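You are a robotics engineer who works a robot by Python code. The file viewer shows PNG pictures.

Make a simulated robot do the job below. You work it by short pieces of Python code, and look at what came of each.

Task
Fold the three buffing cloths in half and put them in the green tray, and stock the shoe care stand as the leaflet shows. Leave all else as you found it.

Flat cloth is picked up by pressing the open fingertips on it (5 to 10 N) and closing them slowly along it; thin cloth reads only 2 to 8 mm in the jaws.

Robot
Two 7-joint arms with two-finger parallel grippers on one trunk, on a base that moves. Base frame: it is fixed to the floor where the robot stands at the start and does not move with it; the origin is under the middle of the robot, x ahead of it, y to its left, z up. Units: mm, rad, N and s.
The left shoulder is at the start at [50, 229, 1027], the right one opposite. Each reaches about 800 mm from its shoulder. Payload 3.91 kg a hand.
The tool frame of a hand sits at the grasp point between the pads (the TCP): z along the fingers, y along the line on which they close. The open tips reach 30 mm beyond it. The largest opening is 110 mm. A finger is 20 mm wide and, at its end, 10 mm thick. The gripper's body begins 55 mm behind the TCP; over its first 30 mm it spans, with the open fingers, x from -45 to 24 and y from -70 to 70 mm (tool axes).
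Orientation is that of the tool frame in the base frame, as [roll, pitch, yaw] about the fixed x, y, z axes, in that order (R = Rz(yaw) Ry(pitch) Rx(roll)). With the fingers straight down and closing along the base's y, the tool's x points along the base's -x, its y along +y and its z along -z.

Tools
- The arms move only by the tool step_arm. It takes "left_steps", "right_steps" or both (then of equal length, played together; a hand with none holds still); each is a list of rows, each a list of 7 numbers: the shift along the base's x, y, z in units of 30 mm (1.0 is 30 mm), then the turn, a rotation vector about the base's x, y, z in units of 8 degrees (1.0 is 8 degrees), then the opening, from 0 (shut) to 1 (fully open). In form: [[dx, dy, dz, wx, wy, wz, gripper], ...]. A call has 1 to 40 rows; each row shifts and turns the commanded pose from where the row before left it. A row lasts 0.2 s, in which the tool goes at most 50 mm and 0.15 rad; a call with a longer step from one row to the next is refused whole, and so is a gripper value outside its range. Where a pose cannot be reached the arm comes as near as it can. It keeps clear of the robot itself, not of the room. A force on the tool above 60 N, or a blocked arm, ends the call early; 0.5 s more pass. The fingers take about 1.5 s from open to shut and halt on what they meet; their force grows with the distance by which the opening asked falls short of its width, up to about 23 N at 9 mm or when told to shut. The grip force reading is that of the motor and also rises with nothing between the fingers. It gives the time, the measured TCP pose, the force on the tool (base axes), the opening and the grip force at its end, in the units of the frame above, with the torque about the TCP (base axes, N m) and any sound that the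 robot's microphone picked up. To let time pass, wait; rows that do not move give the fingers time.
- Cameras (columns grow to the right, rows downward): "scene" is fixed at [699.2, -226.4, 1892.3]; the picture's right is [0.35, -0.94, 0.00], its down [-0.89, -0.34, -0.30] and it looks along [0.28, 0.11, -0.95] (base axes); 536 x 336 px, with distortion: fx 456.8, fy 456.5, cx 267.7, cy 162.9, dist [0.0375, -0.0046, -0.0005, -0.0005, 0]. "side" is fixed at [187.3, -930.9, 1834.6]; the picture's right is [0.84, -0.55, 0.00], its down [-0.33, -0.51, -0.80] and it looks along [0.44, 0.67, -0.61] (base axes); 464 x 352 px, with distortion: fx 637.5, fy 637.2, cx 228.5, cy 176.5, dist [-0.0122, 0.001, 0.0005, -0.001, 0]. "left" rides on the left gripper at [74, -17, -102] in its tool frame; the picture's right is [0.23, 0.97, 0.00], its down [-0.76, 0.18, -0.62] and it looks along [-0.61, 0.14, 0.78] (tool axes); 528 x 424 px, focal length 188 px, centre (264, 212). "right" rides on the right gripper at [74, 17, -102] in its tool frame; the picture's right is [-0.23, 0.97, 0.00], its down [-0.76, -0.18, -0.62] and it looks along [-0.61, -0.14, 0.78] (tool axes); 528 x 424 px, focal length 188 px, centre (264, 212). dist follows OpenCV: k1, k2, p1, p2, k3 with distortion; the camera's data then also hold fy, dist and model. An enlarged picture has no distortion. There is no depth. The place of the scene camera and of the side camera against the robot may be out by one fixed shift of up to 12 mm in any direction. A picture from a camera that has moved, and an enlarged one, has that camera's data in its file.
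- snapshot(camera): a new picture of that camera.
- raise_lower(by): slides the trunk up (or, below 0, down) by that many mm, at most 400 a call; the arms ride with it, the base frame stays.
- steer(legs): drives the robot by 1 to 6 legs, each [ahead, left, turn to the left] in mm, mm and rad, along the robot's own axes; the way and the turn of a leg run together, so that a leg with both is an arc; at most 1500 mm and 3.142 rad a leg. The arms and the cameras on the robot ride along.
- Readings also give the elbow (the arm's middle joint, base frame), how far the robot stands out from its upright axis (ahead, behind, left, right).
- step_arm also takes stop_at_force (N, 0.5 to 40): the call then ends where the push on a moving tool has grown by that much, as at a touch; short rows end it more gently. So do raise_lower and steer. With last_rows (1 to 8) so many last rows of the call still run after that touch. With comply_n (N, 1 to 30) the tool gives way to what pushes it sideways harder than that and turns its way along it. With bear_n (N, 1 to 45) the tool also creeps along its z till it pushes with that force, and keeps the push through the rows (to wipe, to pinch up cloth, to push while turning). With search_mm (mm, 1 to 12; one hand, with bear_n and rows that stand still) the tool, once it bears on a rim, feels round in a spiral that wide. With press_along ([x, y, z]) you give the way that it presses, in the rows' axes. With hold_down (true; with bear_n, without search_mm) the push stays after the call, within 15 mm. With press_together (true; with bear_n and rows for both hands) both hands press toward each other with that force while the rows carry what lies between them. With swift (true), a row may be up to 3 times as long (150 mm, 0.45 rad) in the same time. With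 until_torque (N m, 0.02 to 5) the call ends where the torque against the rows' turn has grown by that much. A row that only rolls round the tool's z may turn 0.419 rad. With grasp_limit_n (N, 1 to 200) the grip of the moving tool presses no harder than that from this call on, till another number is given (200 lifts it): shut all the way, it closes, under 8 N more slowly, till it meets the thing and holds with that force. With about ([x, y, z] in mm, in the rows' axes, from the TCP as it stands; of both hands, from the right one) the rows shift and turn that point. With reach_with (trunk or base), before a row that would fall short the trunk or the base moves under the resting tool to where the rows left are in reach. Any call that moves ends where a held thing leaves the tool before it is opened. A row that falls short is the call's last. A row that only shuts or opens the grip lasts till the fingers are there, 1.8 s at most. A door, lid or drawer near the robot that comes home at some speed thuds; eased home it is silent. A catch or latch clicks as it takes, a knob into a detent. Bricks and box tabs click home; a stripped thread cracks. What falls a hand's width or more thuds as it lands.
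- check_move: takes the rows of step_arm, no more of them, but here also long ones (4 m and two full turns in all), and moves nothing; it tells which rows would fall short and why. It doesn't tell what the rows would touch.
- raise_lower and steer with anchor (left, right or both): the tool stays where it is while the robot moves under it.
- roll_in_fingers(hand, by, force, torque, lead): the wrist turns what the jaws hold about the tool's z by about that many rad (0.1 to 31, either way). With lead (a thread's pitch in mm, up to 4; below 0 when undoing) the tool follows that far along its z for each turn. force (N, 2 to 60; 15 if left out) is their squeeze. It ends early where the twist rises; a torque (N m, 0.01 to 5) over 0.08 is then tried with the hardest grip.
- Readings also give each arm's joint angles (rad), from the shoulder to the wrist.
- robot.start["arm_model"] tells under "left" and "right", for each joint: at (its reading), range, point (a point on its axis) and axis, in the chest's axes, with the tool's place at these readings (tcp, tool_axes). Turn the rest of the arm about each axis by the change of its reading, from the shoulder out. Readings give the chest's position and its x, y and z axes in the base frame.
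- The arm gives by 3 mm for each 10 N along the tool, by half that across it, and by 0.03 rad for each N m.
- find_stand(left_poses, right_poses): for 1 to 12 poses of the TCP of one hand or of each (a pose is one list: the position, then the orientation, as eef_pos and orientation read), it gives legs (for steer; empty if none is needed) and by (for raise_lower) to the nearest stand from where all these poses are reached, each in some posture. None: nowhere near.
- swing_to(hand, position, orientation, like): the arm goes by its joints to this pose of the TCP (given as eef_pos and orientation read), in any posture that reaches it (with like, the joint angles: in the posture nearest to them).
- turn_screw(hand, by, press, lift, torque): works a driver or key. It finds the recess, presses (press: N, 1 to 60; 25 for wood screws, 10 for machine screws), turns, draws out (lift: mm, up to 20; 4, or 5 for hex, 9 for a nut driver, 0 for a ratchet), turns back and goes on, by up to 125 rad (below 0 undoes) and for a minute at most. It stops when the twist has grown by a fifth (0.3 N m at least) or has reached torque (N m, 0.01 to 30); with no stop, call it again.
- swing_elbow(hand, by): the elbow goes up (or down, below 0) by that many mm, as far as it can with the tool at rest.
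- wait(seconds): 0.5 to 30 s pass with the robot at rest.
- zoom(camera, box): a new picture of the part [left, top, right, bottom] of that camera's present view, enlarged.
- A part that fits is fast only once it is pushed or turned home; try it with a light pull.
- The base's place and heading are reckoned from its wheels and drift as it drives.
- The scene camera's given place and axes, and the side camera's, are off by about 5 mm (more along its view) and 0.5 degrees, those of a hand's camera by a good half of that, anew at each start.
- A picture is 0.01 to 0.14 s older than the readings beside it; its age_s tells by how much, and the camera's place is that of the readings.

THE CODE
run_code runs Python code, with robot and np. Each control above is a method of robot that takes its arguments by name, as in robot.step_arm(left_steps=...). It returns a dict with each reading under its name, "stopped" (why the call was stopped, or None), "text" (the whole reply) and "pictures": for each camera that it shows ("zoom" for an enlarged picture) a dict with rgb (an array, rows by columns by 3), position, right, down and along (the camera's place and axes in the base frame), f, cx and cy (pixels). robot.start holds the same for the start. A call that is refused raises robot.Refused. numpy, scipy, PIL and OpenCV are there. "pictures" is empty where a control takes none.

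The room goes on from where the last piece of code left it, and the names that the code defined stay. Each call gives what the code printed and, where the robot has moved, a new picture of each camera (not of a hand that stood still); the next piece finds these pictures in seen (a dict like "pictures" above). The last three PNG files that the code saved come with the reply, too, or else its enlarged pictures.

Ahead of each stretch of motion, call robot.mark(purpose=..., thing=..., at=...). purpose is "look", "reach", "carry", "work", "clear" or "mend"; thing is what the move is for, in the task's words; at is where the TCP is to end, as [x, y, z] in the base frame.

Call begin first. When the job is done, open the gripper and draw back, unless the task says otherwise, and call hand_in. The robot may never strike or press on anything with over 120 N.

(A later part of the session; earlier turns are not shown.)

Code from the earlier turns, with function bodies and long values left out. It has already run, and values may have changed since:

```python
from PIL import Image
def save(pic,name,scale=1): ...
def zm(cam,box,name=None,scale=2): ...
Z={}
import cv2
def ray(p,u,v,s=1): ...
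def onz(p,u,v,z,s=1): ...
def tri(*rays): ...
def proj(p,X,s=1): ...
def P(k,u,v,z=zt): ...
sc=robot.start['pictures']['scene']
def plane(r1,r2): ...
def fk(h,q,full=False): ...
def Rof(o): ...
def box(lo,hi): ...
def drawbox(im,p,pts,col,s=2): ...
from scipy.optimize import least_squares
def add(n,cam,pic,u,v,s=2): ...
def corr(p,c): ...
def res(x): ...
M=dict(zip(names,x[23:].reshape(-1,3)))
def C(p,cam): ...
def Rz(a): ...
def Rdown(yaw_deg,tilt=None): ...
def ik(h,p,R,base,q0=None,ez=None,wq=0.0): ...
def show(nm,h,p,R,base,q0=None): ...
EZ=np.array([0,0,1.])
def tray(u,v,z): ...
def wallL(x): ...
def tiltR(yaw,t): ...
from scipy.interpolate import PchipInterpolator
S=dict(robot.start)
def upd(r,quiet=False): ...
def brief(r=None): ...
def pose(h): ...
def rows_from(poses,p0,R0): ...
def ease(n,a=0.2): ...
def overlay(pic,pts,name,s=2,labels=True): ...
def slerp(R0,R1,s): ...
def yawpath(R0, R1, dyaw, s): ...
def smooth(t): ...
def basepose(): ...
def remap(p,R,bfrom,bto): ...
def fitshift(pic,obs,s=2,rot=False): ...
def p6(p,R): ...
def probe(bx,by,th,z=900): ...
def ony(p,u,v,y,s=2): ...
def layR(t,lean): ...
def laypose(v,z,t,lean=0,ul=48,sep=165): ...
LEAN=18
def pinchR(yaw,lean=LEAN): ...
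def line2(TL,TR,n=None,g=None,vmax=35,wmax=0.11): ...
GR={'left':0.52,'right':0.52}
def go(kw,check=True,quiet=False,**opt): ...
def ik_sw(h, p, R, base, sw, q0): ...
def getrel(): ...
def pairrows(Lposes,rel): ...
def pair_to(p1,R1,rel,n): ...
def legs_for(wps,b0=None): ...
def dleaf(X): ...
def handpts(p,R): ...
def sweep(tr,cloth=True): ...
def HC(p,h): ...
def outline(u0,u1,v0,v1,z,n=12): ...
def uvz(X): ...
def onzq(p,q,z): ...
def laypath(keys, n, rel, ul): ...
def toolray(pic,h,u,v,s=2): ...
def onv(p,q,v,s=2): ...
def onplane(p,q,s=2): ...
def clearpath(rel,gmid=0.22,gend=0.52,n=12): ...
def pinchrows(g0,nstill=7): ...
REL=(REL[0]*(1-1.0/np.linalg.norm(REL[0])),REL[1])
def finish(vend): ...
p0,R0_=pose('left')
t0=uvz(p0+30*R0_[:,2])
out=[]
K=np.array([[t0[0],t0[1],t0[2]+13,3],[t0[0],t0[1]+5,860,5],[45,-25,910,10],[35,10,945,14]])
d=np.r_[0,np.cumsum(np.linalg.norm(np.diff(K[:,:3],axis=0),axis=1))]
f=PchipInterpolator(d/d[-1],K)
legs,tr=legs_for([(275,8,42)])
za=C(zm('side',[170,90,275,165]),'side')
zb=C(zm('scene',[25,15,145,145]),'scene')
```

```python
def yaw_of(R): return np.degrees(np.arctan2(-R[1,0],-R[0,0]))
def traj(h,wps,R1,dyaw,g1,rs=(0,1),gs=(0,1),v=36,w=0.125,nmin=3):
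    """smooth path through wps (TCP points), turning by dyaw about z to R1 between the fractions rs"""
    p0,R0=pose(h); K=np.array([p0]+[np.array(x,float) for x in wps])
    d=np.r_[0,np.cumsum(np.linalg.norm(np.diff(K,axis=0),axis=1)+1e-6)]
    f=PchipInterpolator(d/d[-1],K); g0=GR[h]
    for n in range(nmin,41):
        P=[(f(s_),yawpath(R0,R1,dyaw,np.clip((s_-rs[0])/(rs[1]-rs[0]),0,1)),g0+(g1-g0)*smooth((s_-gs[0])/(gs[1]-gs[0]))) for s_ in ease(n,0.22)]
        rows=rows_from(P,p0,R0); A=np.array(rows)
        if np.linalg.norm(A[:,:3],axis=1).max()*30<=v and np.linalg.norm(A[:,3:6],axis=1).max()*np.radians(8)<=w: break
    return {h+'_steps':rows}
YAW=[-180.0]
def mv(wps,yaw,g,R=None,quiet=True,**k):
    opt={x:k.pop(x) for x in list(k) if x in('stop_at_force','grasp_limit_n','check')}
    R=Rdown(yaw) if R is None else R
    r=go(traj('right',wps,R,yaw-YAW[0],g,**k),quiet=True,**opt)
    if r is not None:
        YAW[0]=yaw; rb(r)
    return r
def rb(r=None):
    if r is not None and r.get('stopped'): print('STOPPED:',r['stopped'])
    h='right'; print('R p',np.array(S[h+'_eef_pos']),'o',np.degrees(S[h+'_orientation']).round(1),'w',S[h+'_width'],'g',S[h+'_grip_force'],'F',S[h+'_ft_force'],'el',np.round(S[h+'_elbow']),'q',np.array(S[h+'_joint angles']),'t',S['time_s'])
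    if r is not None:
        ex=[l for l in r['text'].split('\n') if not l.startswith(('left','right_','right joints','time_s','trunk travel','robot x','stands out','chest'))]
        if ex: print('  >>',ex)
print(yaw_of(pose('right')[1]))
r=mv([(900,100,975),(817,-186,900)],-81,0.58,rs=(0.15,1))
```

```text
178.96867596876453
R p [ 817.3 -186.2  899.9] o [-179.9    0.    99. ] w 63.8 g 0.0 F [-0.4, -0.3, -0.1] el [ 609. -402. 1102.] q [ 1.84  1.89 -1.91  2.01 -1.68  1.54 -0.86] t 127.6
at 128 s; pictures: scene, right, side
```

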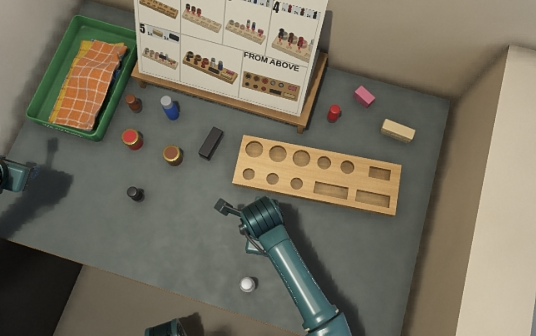

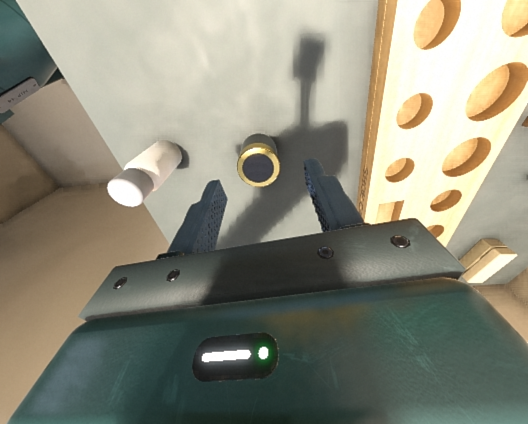

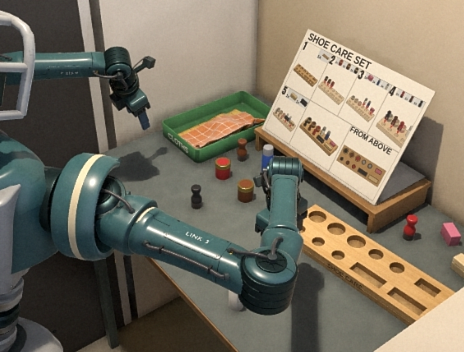

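```python
from scipy.ndimage import gaussian_filter, map_coordinates
def edges_along(img,uv,nrm,W,sig=1.0):
    I=np.stack([gaussian_filter(np.sqrt(img[...,k].astype(float)+8)*16,sig) for k in range(3)],-1)
    t=np.arange(-W-1,W+1.01,0.25); out=[]
    for p,n in zip(uv,nrm):
        q=p[None]+t[:,None]*n[None]
        if q[:,0].min()<0 or q[:,1].min()<0 or q[:,0].max()>img.shape[1]-1 or q[:,1].max()>img.shape[0]-1: out.append((p,0)); continue
        pr=np.stack([map_coordinates(I[...,k],[q[:,1],q[:,0]],order=1) for k in range(3)],1)
        g=np.linalg.norm(pr[8:]-pr[:-8],axis=1)/2; tt=t[4:-4]; i=int(np.argmax(g*np.exp(-0.5*(tt/(1.3*W))**2)))
        lo,hi=max(0,i-3),min(len(g),i+4); w=g[lo:hi]-g[lo:hi].min()+1e-9
        out.append((p+n*(tt[lo:hi]@w/w.sum()),g[i]))
    return np.array([o[0] for o in out]),np.array([o[1] for o in out])
def circ(c,r,a): return np.stack([c[0]+r*np.cos(a),c[1]+r*np.sin(a),np.full(len(a),c[2])],1)
def fitcircle(pic,c,r,free='r',Ws=(10,5,3),arc=None,gmin=1.5):
    c=np.array(c,float); a=np.radians(np.arange(0,360,5.) if arc is None else np.arange(arc[0],arc[1],4.))
    for W in Ws:
        uv=proj(pic,circ(c,r,a)); tg=proj(pic,circ(c,r,a+0.01))-uv; n=np.stack([tg[:,1],-tg[:,0]],1); n/=np.linalg.norm(n,axis=1)[:,None]
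        e,g=edges_along(pic['rgb'],uv,n,W); ok=g>gmin; rays=[ray(pic,*p) for p in e[ok]]; O=rays[0][0]; D=np.array([d for o,d in rays])
        def f(x):
            rr=x[2] if free=='r' else r; zz=x[2] if free=='z' else c[2]
            X=O+D*((zz-O[2])/D[:,2])[:,None]; return np.linalg.norm(X[:,:2]-x[:2],axis=1)-rr
        s=least_squares(f,[c[0],c[1],r if free=='r' else c[2]],loss='cauchy',f_scale=0.25)
        c[:2]=s.x[:2]
        if free=='r': r=s.x[2]
        if free=='z': c[2]=s.x[2]
    return dict(c=c,r=r,inl=round(float(np.mean(np.abs(s.fun)<0.4)),2),n=int(ok.sum()),e=e[ok])
def drawfits(pic,fits,name,s=2):
    im=np.ascontiguousarray(cv2.resize(pic['rgb'],None,fx=s,fy=s,interpolation=cv2.INTER_CUBIC))
    for f_ in fits:
        for u,v in proj(pic,circ(f_['c'],f_['r'],np.radians(np.arange(0,360,10.))),s): cv2.circle(im,(int(round(u)),int(round(v))),1,(255,0,255),-1)
    Image.fromarray(im).save(name)
def zoomat(cam,X,half,basepic):
    u,v=proj(basepic,X)[0]; H,W=basepic['rgb'].shape[:2]; hv=half*H/W
    u=np.clip(u,half,W-half); v=np.clip(v,hv,H-hv)
    return robot.zoom(camera=cam,box=[int(u-half),int(v-hv),int(u+half),int(v+hv)])['pictures']['zoom']
HOLE={}
for k,r0 in [('h1',22),('h2',22),('h3',22),('h4',17),('h5',17),('g1',15),('g2',15),('g3',15)]:
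    z=C(zoomat('scene',M[k]+[10,14,0],45,sc),'scene'); f_=fitcircle(z,M[k],r0,Ws=(6,3,2)); HOLE[k]=f_; print(k,f_['c'],round(f_['r'],2),f_['inl'])
R11=robot.snapshot(camera='right')['pictures']['right']
Z['f']=zm('right',[185,125,345,255],'a.png'); Z['f2']=zm('right',[215,115,305,195],'b.png'); zm('scene',[125,90,215,170],'c.png');
```

```text
h1 [1023.61  -72.02  801.37] 22.24 1.0
h2 [1033.31 -131.28  801.38] 22.24 1.0
h3 [1042.81 -190.78  801.38] 22.27 1.0
h4 [1052.1  -247.06  801.39] 17.25 1.0
h5 [1061.23 -304.65  801.39] 17.26 1.0
g1 [958.26 -82.53 801.35] 15.26 1.0
g2 [ 967.96 -141.8   801.38] 15.24 1.0
g3 [ 977.5  -201.13  801.38] 15.26 1.0
at 128 s; pictures: a.png, b.png, c.png
```

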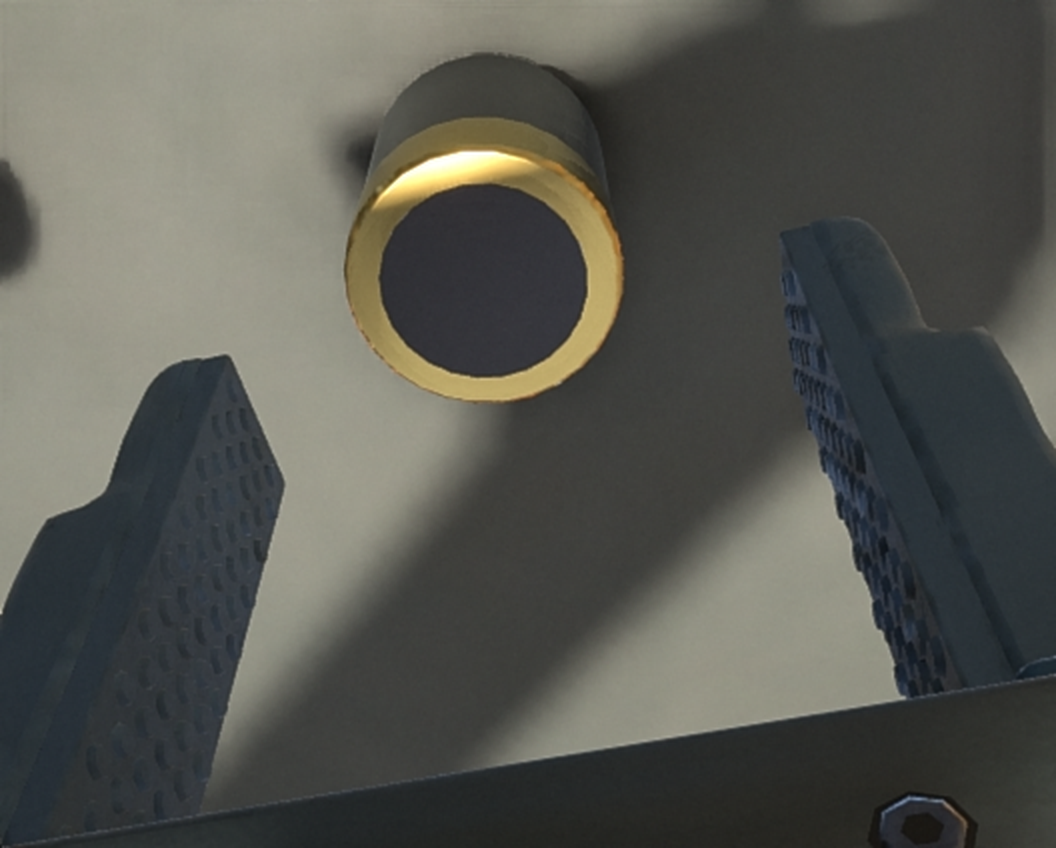

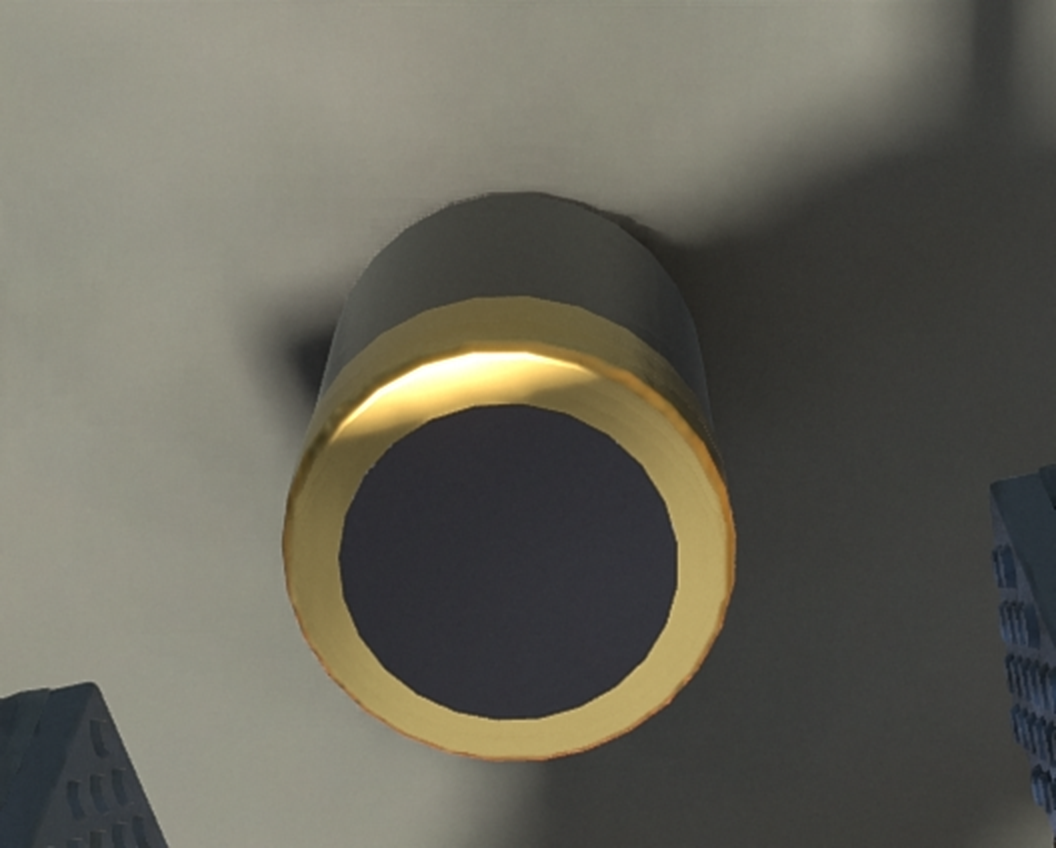

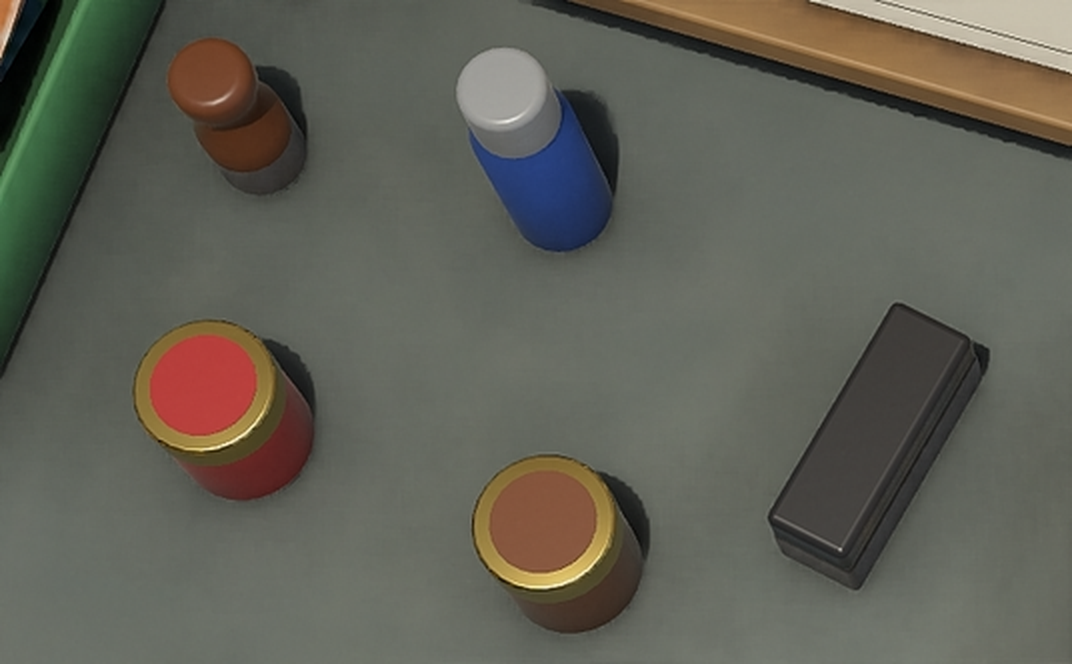

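```python
pR,RR=pose('right'); w2=S['right_width']/2
def mount(pic,m,R):
    return corr(pic,np.r_[R@m[:3],R@m[3:]])
def fm(m):
    q=mount(Z['f'],m,RR); P_=lambda v: proj(q,pR+RR@np.array(v,float),2)[0]; r=[]
    for v,uv in[((10,-w2,30),(229,355)),((-10,-w2,30),(284,484)),((10,w2,30),(780,235))]: r+=list((P_(v)-uv)/2)
    for (x,y),uv in[((-10,-w2),(208,783)),((10,w2),(945,690)),((10,-w2),(60,715))]:
        a,b_=P_((x,y,30)),P_((x,y,-20)); t=(b_-a)/np.linalg.norm(b_-a); r.append((t[0]*(uv[1]-a[1])-t[1]*(uv[0]-a[0]))/5)
    return np.r_[r,m[:3]/0.005,m[3:]/5]
s=least_squares(fm,np.zeros(6),x_scale=[.01]*3+[1]*3); MNT=s.x; print(np.degrees(MNT[:3]),MNT[3:],s.fun.round(1))
def RC(pic): return mount(pic,MNT,pose('right')[1])
z=C(zoomat('scene',M['redtin']+[10,14,0],45,sc),'scene'); print('tin disc',{k:v for k,v in fitcircle(z,M['redtin'],15,Ws=(4,3,2)).items() if k!='e'})
z=C(zoomat('scene',M['browntin']+[10,14,0],45,sc),'scene'); print('tin disc',{k:v for k,v in fitcircle(z,M['browntin'],15,Ws=(4,3,2)).items() if k!='e'})
q=RC(Z['f2']); c0=onz(q,509,562,825,2); f_=fitcircle(q,c0,15,free='r',Ws=(12,5,3)); print('black',f_['c'],f_['r'],f_['inl'])
for k in('g2','g1','h2','h3'):
    q=RC(zoomat('right',M[k]+[-4,-5,5],55,R11)); f2=fitcircle(q,M[k]+[-4,-5,5],HOLE[k]['r'],free='z',Ws=(30,12,5,3)); print(k,f2['c'],f2['c']-HOLE[k]['c'],f2['inl'])
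drawfits(q,[f2],'a.png',1)
```

```text
[ 0.62  0.19 -0.09] [-3.3   1.21  6.23] [-1.2 -2.4  0.8  2.2 -1.  -0.1 -1.1  0.6  3.   2.1  0.7 -0.3 -0.7  0.2  1.2]
tin disc {'c': array([939.87, 225.52, 819.75]), 'r': np.float64(16.006554815328002), 'inl': 1.0, 'n': 72}
tin disc {'c': array([936.66, 112.85, 819.3 ]), 'r': np.float64(16.02736609216808), 'inl': 1.0, 'n': 72}
black [ 811.12 -196.48  825.  ] 15.815396709489526 1.0
g2 [ 962.49 -149.79  808.75] [-5.47 -7.98  7.37] 0.67
g1 [903.13 -93.02 883.25] [-55.13 -10.49  81.9 ] 1.0
Traceback (most recent call last):
  File "code66", line 17, in <module>
    q=RC(zoomat('right',M[k]+[-4,-5,5],55,R11)); f2=fitcircle(q,M[k]+[-4,-5,5],HOLE[k]['r'],free='z',Ws=(30,12,5,3)); print(k,f2['c'],f2['c']-HOLE[k]['c'],f2['inl'])
                                                    ~~~~~~~~~^^^^^^^^^^^^^^^^^^^^^^^^^^^^^^^^^^^^^^^^^^^^^^^^^^^^^^^
  File "code65", line 19, in fitcircle
    e,g=edges_along(pic['rgb'],uv,n,W); ok=g>gmin; rays=[ray(pic,*p) for p in e[ok]]; O=rays[0][0]; D=np.array([d for o,d in rays])
                                                                                        ~~~~^^^
IndexError: list index out of range
at 128 s; pictures: 241_zoom.png, 242_zoom.png, 243_zoom.png
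```

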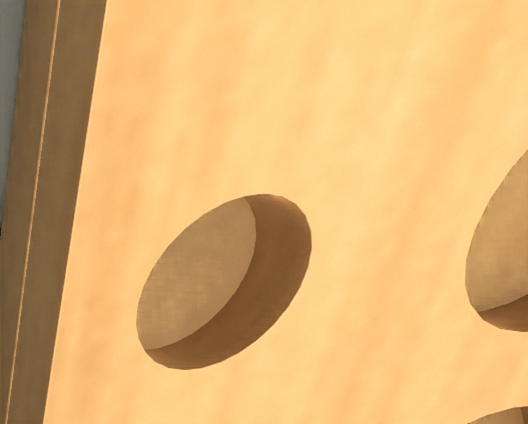

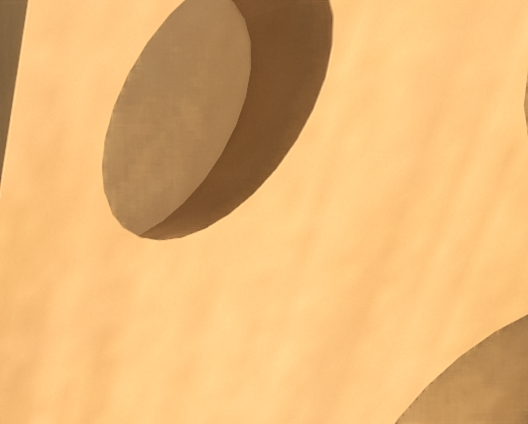

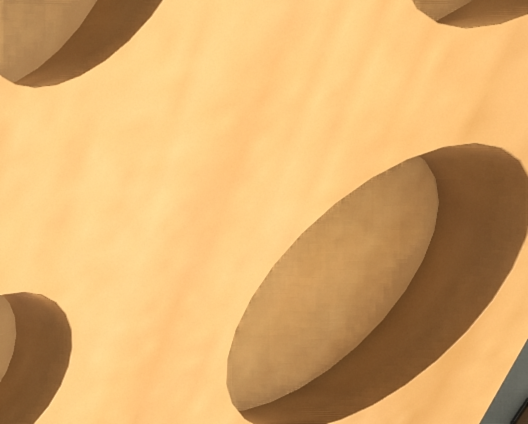

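```python
robot.mark(purpose='reach',thing='black polish tin',at=[811,-195,835])
r=mv([(812,-194,870),(811.2,-195.5,835)],-81,0.52,v=22)
def grip(g=0.0,**opt):
    r=go(dict(right_steps=[[0,0,0,0,0,0,g]]),check=False,quiet=True,**opt); rb(r); return r
grip(0)
Z['g']=zm('right',[195,130,335,250],'a.png')
q=RC(Z['g']); p,R=pose('right'); f_=fitcircle(q,[p[0],p[1],824],16.02,free='z',Ws=(25,10,5,3)); print(f_['c'],f_['inl'],'in tool',R.T@(f_['c']-p)); drawfits(q,[f_],'a.png')
```

```text
R p [ 811.4 -195.1  834.6] o [179.8   0.1  99. ] w 58.1 g 0.0 F [-0.3, -0.2, -0.2] el [ 608. -402. 1103.] q [ 1.79  1.88 -2.08  1.98 -1.76  1.32 -0.86] t 128.8
R p [ 811.5 -195.3  834.6] o [179.8   0.1  99. ] w 41.8 g 22.5 F [-0.2, -0.2, -0.3] el [ 608. -402. 1103.] q [ 1.78  1.88 -2.08  1.98 -1.76  1.32 -0.86] t 129.8
[ 811.89 -196.92  823.18] 1.0 in tool [-1.64  0.09 11.43]
at 130 s; pictures: scene, right, side, a.png
```

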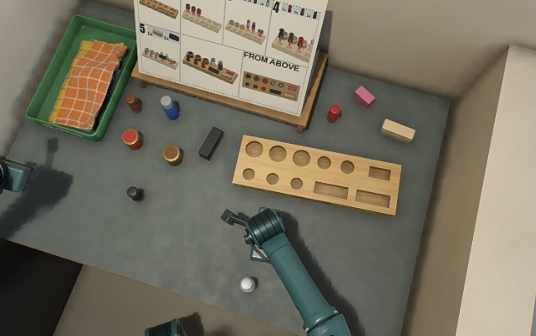

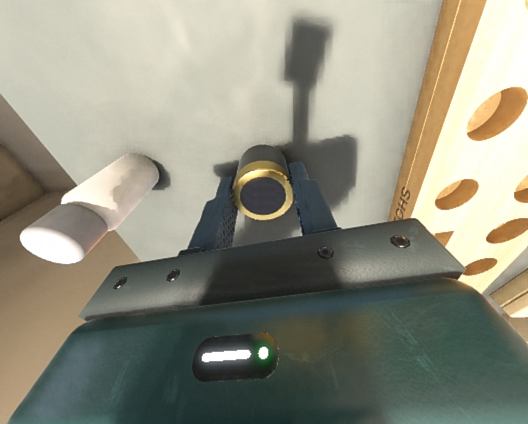

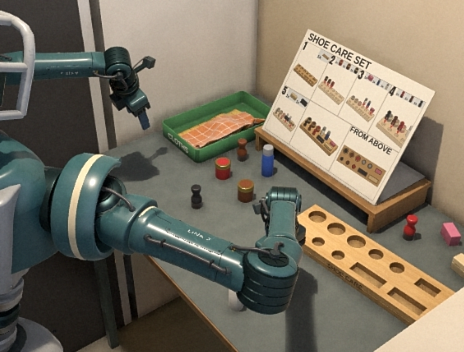

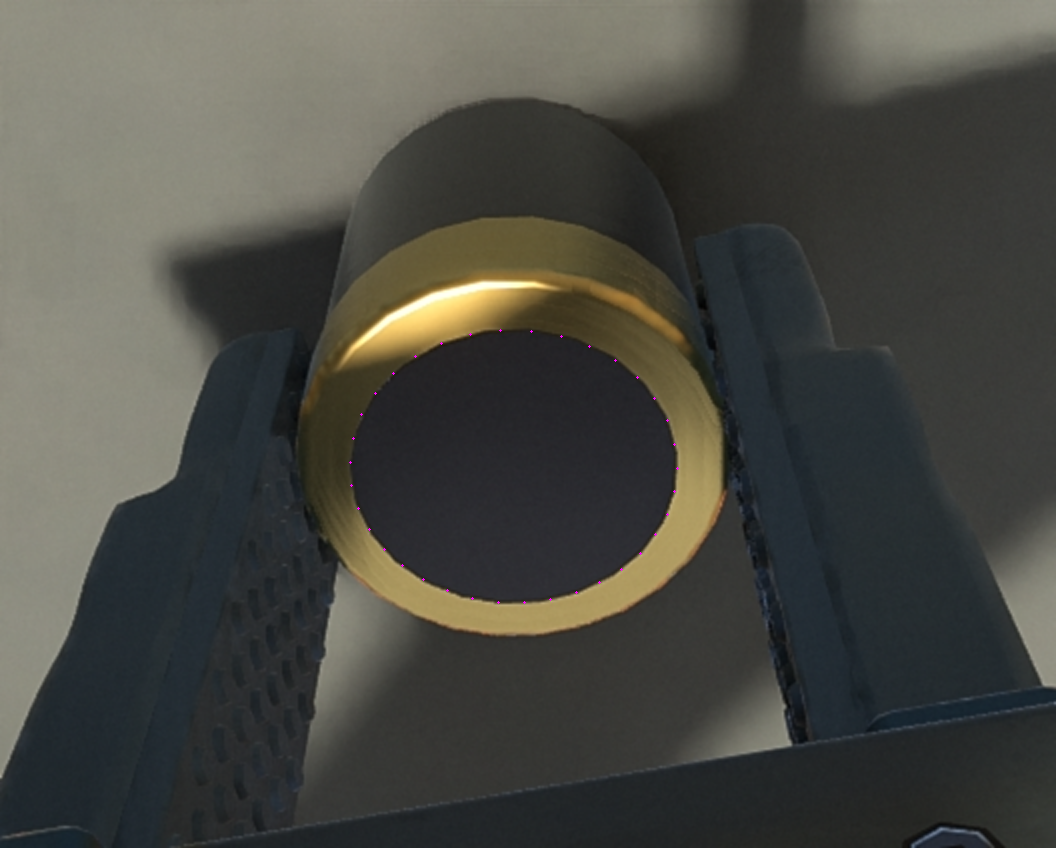

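```python
HELD=dict(c=R.T@(f_['c']-p),r=21,h=46.5)   # top centre in the tool frame
OFFS=np.array([-7,-12,4.5]); DTH=[0.0]; PLACED={}
SC0=np.mean([HOLE[k]['c'] for k in HOLE],0)
def holepos(k,o=None,th=None):
    o=OFFS if o is None else o; th=DTH[0] if th is None else th
    return Rz(th)@(HOLE[k]['c']-SC0)+SC0+o
def visible(pic,X):
    p,R=pose('right'); O=np.array(pic['position']); t=np.linspace(0.02,0.99,90)
    Q=O[None,None]+(X[:,None]-O)*t[None,:,None]; T_=(Q-p)@R; w=S['right_width']/2; x,y,z=T_[...,0],np.abs(T_[...,1]),T_[...,2]
    hit=((np.abs(x)<13.5)&(y>w-3)&(y<w+19)&(z<33)&(z>-60))|((x<25)&(x>-48)&(y<74)&(z<-48)&(z>-130))
    if HELD is not None:
        c=HELD['c']
        if 'box' in HELD: hit|=(np.abs(T_[...,0]-c[0])<HELD['box'][0]+2)&(np.abs(T_[...,1]-c[1])<HELD['box'][1]+2)&(z>c[2]-2)&(z<c[2]+HELD['h']+2)
        else: hit|=(np.hypot(T_[...,0]-c[0],T_[...,1]-c[1])<HELD['r']+2)&(z>c[2]-2)&(z<c[2]+HELD['h']+2)
    for k,(r_,h_) in PLACED.items():
        c=holepos(k); hit|=(np.hypot(Q[...,0]-c[0],Q[...,1]-c[1])<r_+2)&(Q[...,2]<c[2]+h_+2)
    return ~hit.any(1)
def fitstand(keys,Ws=(28,12,5,3),draw=True,sth=0.004):
    global OFFS
    base=RC(robot.snapshot(camera='right')['pictures']['right']); pics={}
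    for k in keys:
        uv=proj(base,circ(holepos(k),HOLE[k]['r'],np.arange(0,6.28,0.5))); half=max(50,0.5*max(np.ptp(uv[:,0]),np.ptp(uv[:,1])*1.25)+22)
        pics[k]=RC(zoomat('right',holepos(k),half,base))
    x=np.r_[OFFS,DTH[0]]; a=np.radians(np.arange(0,360,4.)); th0=DTH[0]; z0=OFFS[2]
    for W in Ws:
        data=[]
        for k in keys:
            c=holepos(k,x[:3],x[3]); r=HOLE[k]['r']; X=circ(c,r,a); vis=visible(pics[k],X)
            if vis.sum()<5: continue
            uv=proj(pics[k],X[vis]); tg=proj(pics[k],circ(c,r,a[vis]+0.01))-uv; n=np.stack([tg[:,1],-tg[:,0]],1); n/=np.linalg.norm(n,axis=1)[:,None]
            e,g=edges_along(pics[k]['rgb'],uv,n,W); ok=g>1.2
            if ok.sum(): data.append((k,np.array(pics[k]['position']),np.array([ray(pics[k],*q)[1] for q in e[ok]])))
        def f(x,split=False):
            out=[]
            for k,O,D in data:
                c=holepos(k,x[:3],x[3]); X=O+D*((c[2]-O[2])/D[:,2])[:,None]; out.append((np.linalg.norm(X[:,:2]-c[:2],axis=1)-HOLE[k]['r'])*(1 if k==keys[0] else 0.6))
            return out if split else np.r_[np.concatenate(out),0.25*(x[3]-th0)/sth,0.25*(x[2]-z0)/3]
        x=least_squares(f,x,loss='cauchy',f_scale=0.25*max(1,W/6),x_scale=[1,1,1,.01]).x
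    OFFS=x[:3].copy(); DTH[0]=x[3]
    print('stand offs',OFFS,'th %.2f'%np.degrees(x[3]),[(d[0],len(r),round(float(np.mean(np.abs(r)<0.35)),2),round(float(np.median(r)),2)) for d,r in zip(data,f(x,True))])
    if draw: drawfits(pics[keys[0]],[dict(c=holepos(keys[0]),r=HOLE[keys[0]]['r'])],'a.png',1)
    return pics
robot.mark(purpose='carry',thing='black polish tin',at=[1016,-82,848])
p,R=pose('right'); tgt=holepos('h1')-R@np.r_[HELD['c'][:2],0]
r=mv([(p[0]+3,p[1]+2,872),(880,-157,908),(tgt[0],tgt[1],908)],-81,0)
pics=fitstand(['h1','g1','h2'])
```

```text
R p [1016.6  -82.5  908.1] o [179.9   0.1  99. ] w 41.8 g 23.4 F [-0.5, -0.1, -1.1] el [ 757. -227. 1146.] q [ 1.74  1.11 -1.98  0.99 -1.37  1.4  -1.15] t 132.9
stand offs [ -1.6  -17.05   7.54] th 3.39 [('h1', 20, 0.75, 0.04), ('g1', 64, 1.0, -0.04)]
at 133 s; pictures: scene, right, side, a.png
```

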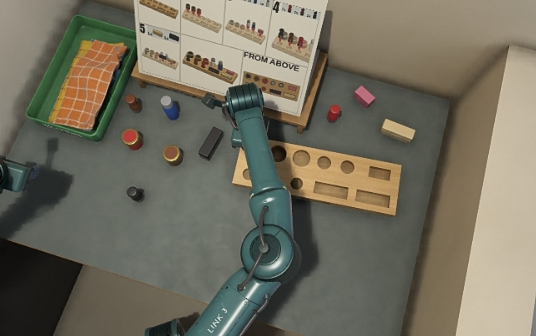

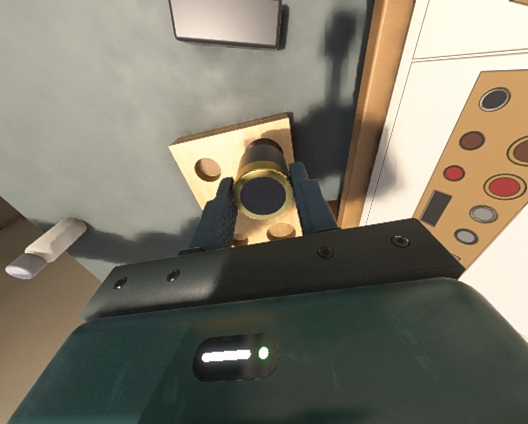

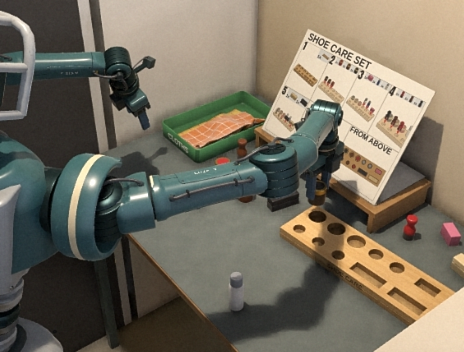

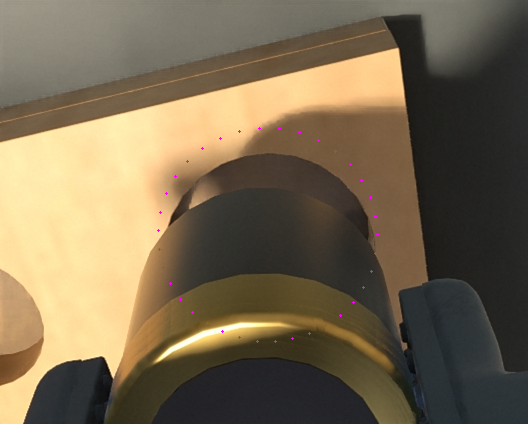

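```python
OFFS=np.array([-7,-12,4.5]); DTH[0]=0
fitstand(['g1'],draw=False,sth=1e-5)
pics=fitstand(['h1','g1','h2','g2'],Ws=(9,5,3),sth=0.01)
q=pics['h1']; print('corner',onz(q,399,47,holepos('h1')[2]), Rz(DTH[0])@(M['standFL']-SC0)+SC0+OFFS)
f2=fitcircle(q,holepos('h1'),22.25,free='none',Ws=(4,3),arc=(45,150)) if False else None
def inhand(rdisc,name='b.png'):
    p,R=pose('right'); c=p+R@HELD['c']; q=RC(zoomat('right',c,70,RC(robot.snapshot(camera='right')['pictures']['right'])))
    f_=fitcircle(q,c,rdisc,free='z',Ws=(14,6,3)); HELD['c']=R.T@(f_['c']-p); print('in tool',HELD['c'],f_['inl']); 
    if name: drawfits(q,[f_],name,1)
inhand(16.02)
p,R=pose('right'); bot=p+R@(HELD['c']+[0,0,HELD['h']]); print('bottom',bot,'hole',holepos('h1'))
```

```text
stand offs [ -7.32 -21.09   6.19] th -0.00 [('g1', 64, 1.0, 0.01)]
stand offs [ -8.55 -21.93   5.57] th -0.62 [('h1', 28, 0.96, -0.02), ('g1', 64, 1.0, 0.03)]
corner [1043.92  -62.21  806.94] [1042.27  -54.7   806.94]
in tool [-1.63 -0.05 11.09] 1.0
bottom [1016.92  -84.22  850.51] hole [1016.13  -94.06  806.94]
at 133 s; pictures: a.png, b.png
```

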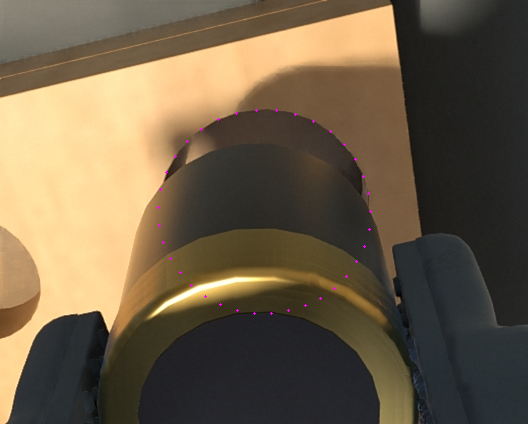

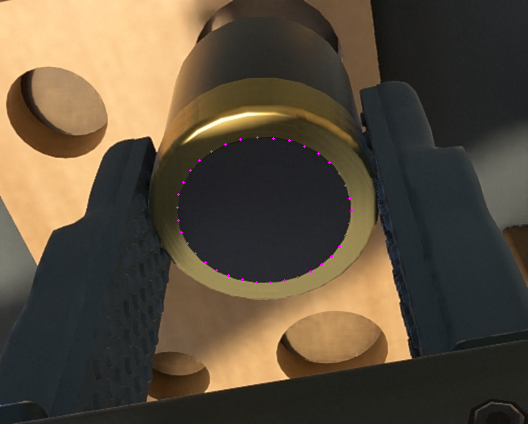

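```python
def above(k,gap):
    R=Rdown(YAW[0]); return holepos(k)+[0,0,gap]-R@(HELD['c']+[0,0,HELD['h']])
def miss(k):
    p,R=pose('right'); return holepos(k)-(p+R@(HELD['c']+[0,0,HELD['h']]))
t=above('h1',7); r=mv([t+[0,1,14],t],-81,0,v=20)
fitstand(['h1','g1'],Ws=(8,4,3),sth=0.003); print('miss',miss('h1'))
```

```text
R p [1016.   -92.6  871.8] o [-180.    -0.4   99. ] w 41.8 g 23.4 F [-0.4, 0.0, -0.9] el [ 757. -229. 1133.] q [ 1.65  1.12 -1.97  0.97 -1.34  1.31 -1.18] t 133.9
stand offs [ -8.04 -21.69   5.4 ] th -0.60 [('h1', 31, 0.97, 0.01), ('g1', 64, 1.0, 0.03)]
miss [ 0.45  0.   -7.43]
at 134 s; pictures: scene, right, side, a.png
```

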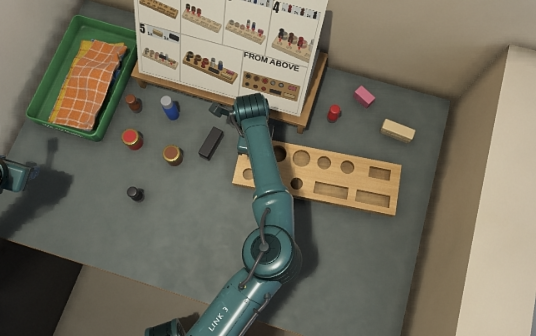

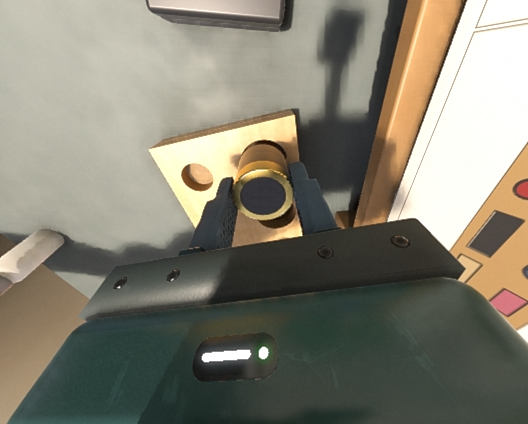

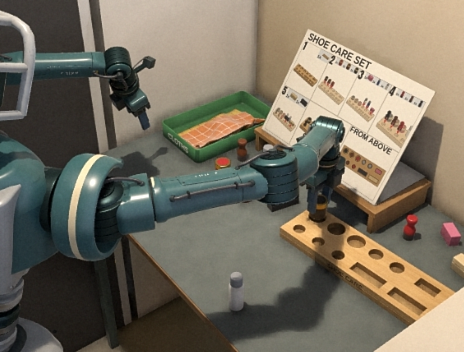

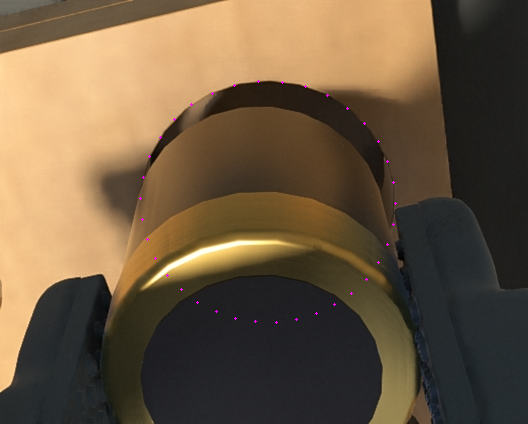

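```python
def insert(m,depth=19,F=4):
    total=-m[2]+depth; n=int(np.ceil(total/4)); rows=[]
    for i in range(n):
        k=0.5 if i<2 else 0
        rows.append([m[0]*k/30,m[1]*k/30,-total/n/30,0,0,0,GR['right']])
    rows=[[float(x) for x in r] for r in rows]
    z0=pose('right')[0][2]; r=go(dict(right_steps=rows),check=False,quiet=True,stop_at_force=F); rb(r)
    d=z0-pose('right')[0][2]+m[2]; print('depth below rim %.1f'%d); return d
d=insert(miss('h1'))
zm('side',[285,180,355,245],'a.png');
```

```text
STOPPED: stopped in row 7 (right hand): the force on the tool changed by as much as was asked; the commanded pose now lies on the row's line, as far along as the tool got
R p [1016.4  -92.9  849.6] o [-180.    -0.4   99. ] w 41.8 g 23.4 F [-0.7, 0.3, -0.1] el [ 759. -224. 1124.] q [ 1.59  1.1  -1.97  0.94 -1.33  1.27 -1.2 ] t 136.0
  >> ["stopped in row 7 (right hand): the force on the tool changed by as much as was asked; the commanded pose now lies on the row's line, as far along as the tool got"]
depth below rim 14.8
at 136 s; pictures: scene, right, side, a.png
```

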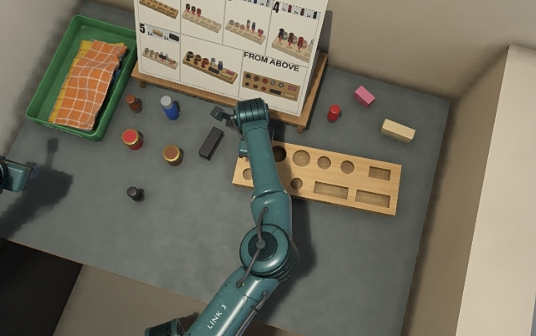

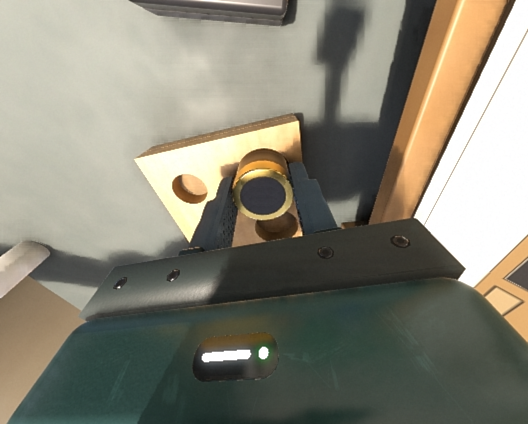

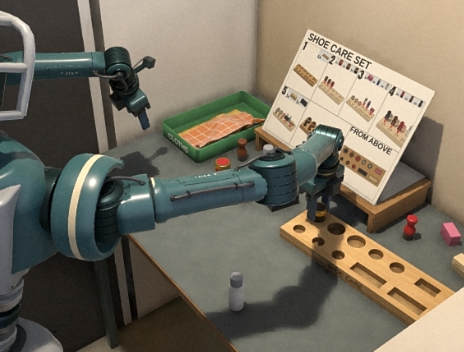

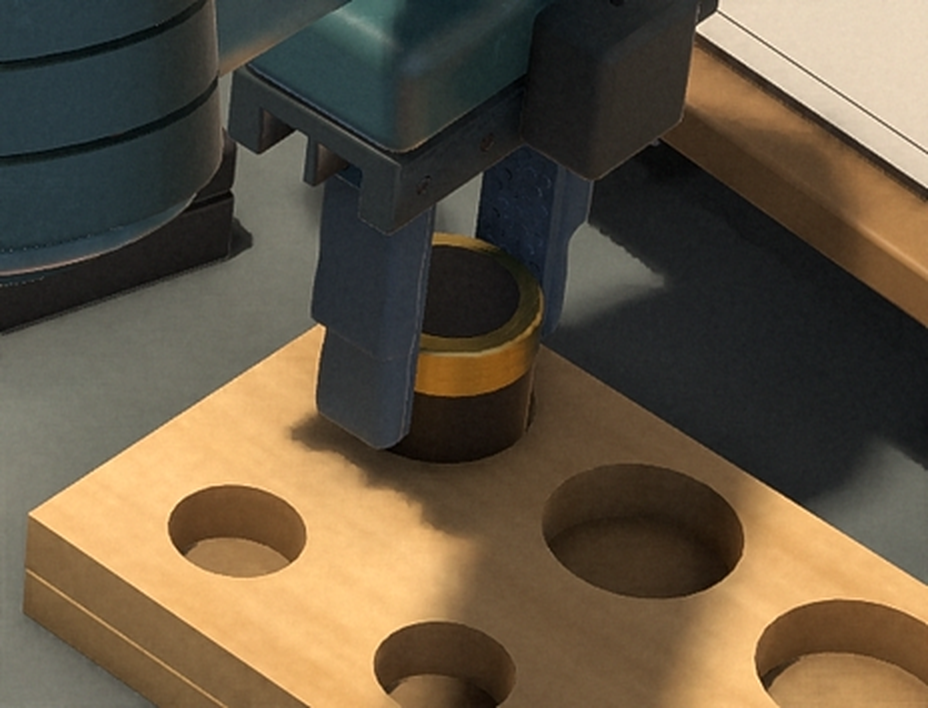

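```python
def told(P): return Rz(DTH[0])@(np.array(P)-SC0)+SC0+OFFS
def release(thing,g):
    robot.mark(purpose='clear',thing=thing,at=[float(x) for x in pose('right')[0]+[0,0,50]]); grip(g)
def look(c,r,free='z',Ws=(30,12,5,3),half=50,name='a.png'):
    q=RC(zoomat('right',c,half,RC(robot.snapshot(camera='right')['pictures']['right']))); f_=fitcircle(q,c,r,free=free,Ws=Ws)
    print('seen',f_['c'],'r %.2f'%f_['r'],f_['inl'],'expected',np.array(c)); 
    if name: drawfits(q,[f_],name,1)
    return f_['c']
release('black polish tin',0.56); HELD=None; PLACED['h1']=(21,32)
t=told(M['browntin']); p,R=pose('right')
robot.mark(purpose='reach',thing='brown polish tin',at=[t[0],t[1],835])
r=mv([p+[0,0,36],(1000,-55,908),(t[0],t[1],896)],-81,0.58)
c=look(t,16.02)
```

```text
R p [1016.2  -92.2  849.4] o [-180.    -0.4   99. ] w 61.7 g 0.0 F [-0.4, -0.2, -0.3] el [ 759. -224. 1124.] q [ 1.59  1.1  -1.97  0.95 -1.33  1.27 -1.19] t 137.1
R p [932.1  93.3 895.4] o [-179.8    0.2   99. ] w 61.7 g 0.1 F [-0.2, -0.1, -0.1] el [ 772. -153. 1149.] q [ 1.7   0.87 -1.94  1.23 -1.4   1.35 -0.67] t 139.3
seen [935.15  91.43 824.11] r 16.02 1.0 expected [932.29  92.4  824.7 ]
at 139 s; pictures: scene, right, side, a.png
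```

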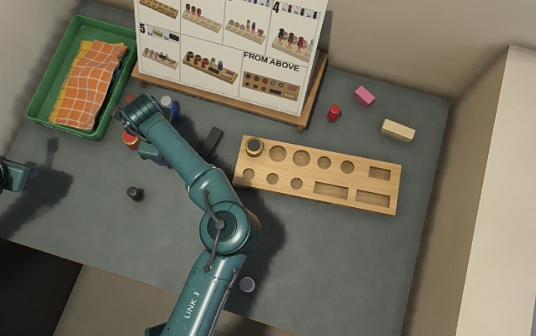

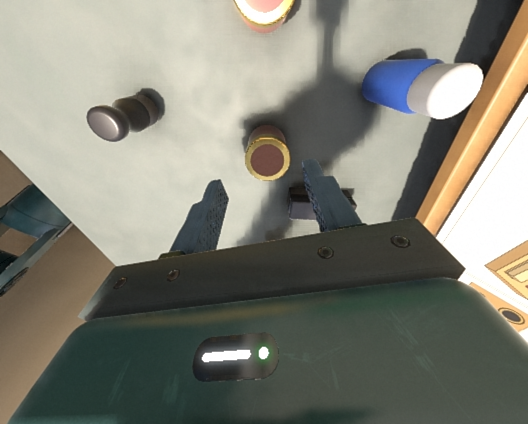

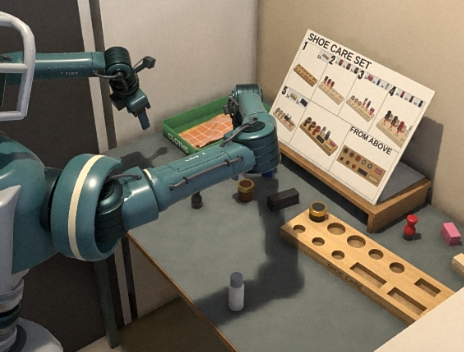

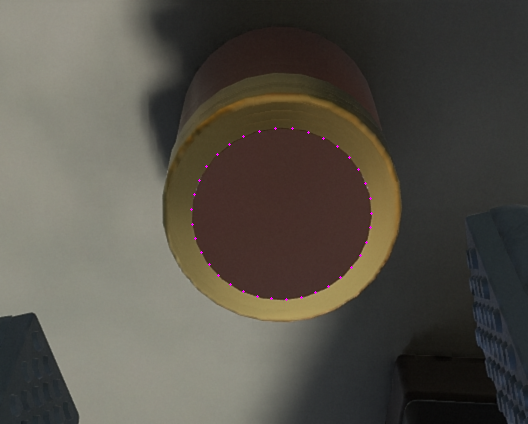

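```python
def pick(c,below,g,yaw,held,rdisc=None):
    global HELD
    t=np.array([c[0],c[1],c[2]-below+30]); p=pose('right')[0]
    r=mv([[t[0],t[1],0.5*(t[2]+p[2])],t],yaw,g,v=22)
    if r is None or r['stopped']: raise RuntimeError('pick')
    grip(0); p,R=pose('right'); HELD=dict(held); HELD['c']=R.T@(np.array(c)-p); HELD['c'][1]=0
    if rdisc: inhand(rdisc,None)
pick(c,19,0.52,-81,dict(r=21,h=46.5),16.02)
t=above('h2',8); p,R=pose('right')
robot.mark(purpose='carry',thing='brown polish tin',at=[t[0],t[1],850])
r=mv([p+[1,-2,40],(950,30,915),(t[0]-8,t[1]+10,912),t+[0,0,14],t],-81,0)
fitstand(['h2','g2','g1'],Ws=(10,5,3),sth=0.003); print('miss',miss('h2'))
```

```text
R p [935.3  90.7 835. ] o [-179.8    0.2   99. ] w 58.8 g 0.0 F [-0.3, 0.1, 0.1] el [ 773. -142. 1122.] q [ 1.57  0.84 -1.94  1.16 -1.42  1.24 -0.69] t 140.3
R p [935.4  90.7 835.4] o [-179.8    0.1   99. ] w 41.8 g 23.0 F [-0.3, 0.1, -0.2] el [ 773. -143. 1122.] q [ 1.57  0.84 -1.94  1.16 -1.42  1.24 -0.69] t 141.4
in tool [ 1.06 -0.22 10.84] 1.0
R p [1025.9 -154.5  871.4] o [179.7   0.   99.1] w 41.8 g 23.1 F [-0.3, 0.1, -0.9] el [ 748. -252. 1129.] q [ 1.63  1.2  -1.95  0.9  -1.35  1.32 -1.32] t 144.6
stand offs [ -9.19 -21.41   5.44] th -0.81 [('h2', 32, 0.97, 0.08), ('g2', 71, 1.0, 0.01), ('g1', 90, 1.0, 0.01)]
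miss [-1.09  0.49 -7.25]
at 145 s; pictures: scene, right, side, a.png
```

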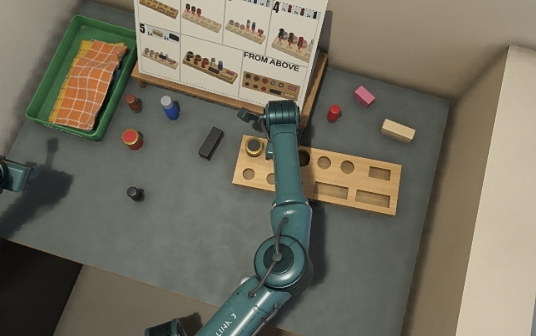

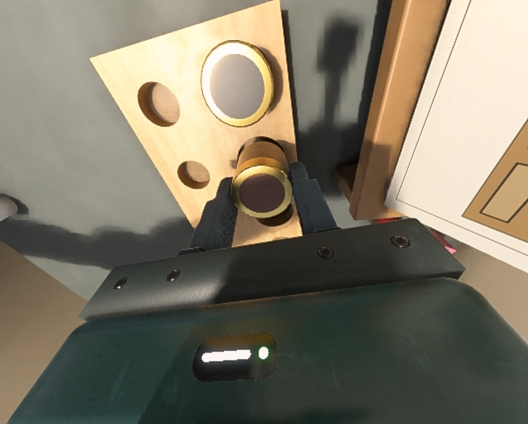

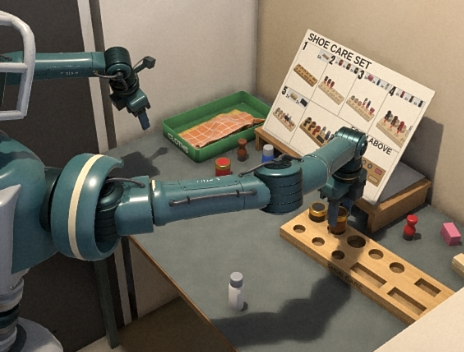

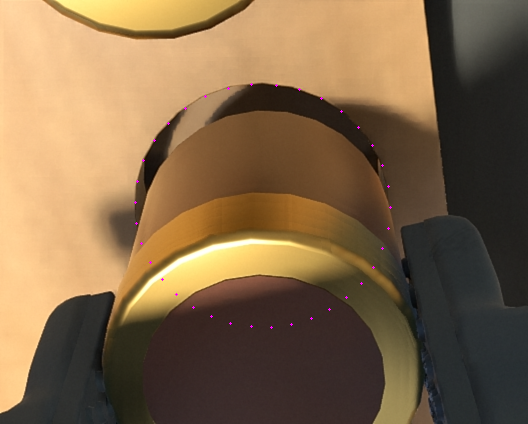

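```python
def insert(m,depth=18,F=4):
    total=-m[2]+depth; n=int(np.ceil(total/4)); rows=[]
    for i in range(n):
        k=1. if i==0 else 0.
        rows.append([m[0]*k/30,m[1]*k/30,-total/n/30,0,0,0,GR['right']])
    rows=[[float(x) for x in r] for r in rows]
    z0=pose('right')[0][2]; r=go(dict(right_steps=rows),check=False,quiet=True,stop_at_force=F); print('stopped' if r['stopped'] else 'no stop'); rb()
    d=z0-pose('right')[0][2]+m[2]; print('depth below rim %.1f'%d); return d
d=insert(miss('h2'))
if d>12.5:
    release('brown polish tin',0.56); HELD=None; PLACED['h2']=(21,32)
    t=told(M['redtin'])+[3,-1,0]; p,R=pose('right')
    robot.mark(purpose='reach',thing='red polish tin',at=[t[0],t[1],835])
    r=mv([p+[0,0,36],(1000,-110,910),(945,90,910),(t[0],t[1],896)],-81,0.56)
    c=look(t,16.02)
```

```text
stopped
R p [1024.7 -153.6  849.4] o [179.7   0.   99.1] w 41.8 g 22.3 F [0.0, -0.1, 0.6] el [ 750. -248. 1121.] q [ 1.57  1.18 -1.95  0.89 -1.33  1.27 -1.33] t 146.8
depth below rim 14.8
R p [1024.7 -153.6  849.4] o [179.7   0.1  99.1] w 61.7 g 0.0 F [-0.3, 0.1, 0.1] el [ 750. -248. 1121.] q [ 1.57  1.18 -1.95  0.89 -1.33  1.27 -1.33] t 147.6
R p [939.1 203.7 895.6] o [-179.9   -0.4   98.9] w 61.7 g 0.1 F [-0.1, 0.0, -0.6] el [ 759.  -34. 1129.] q [ 1.59  0.48 -1.83  0.75 -1.37  1.41 -0.74] t 151.5
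seen [941.73 204.14 824.37] r 16.02 1.0 expected [939.39 204.05 825.18]
at 151 s; pictures: scene, right, side, a.png
```

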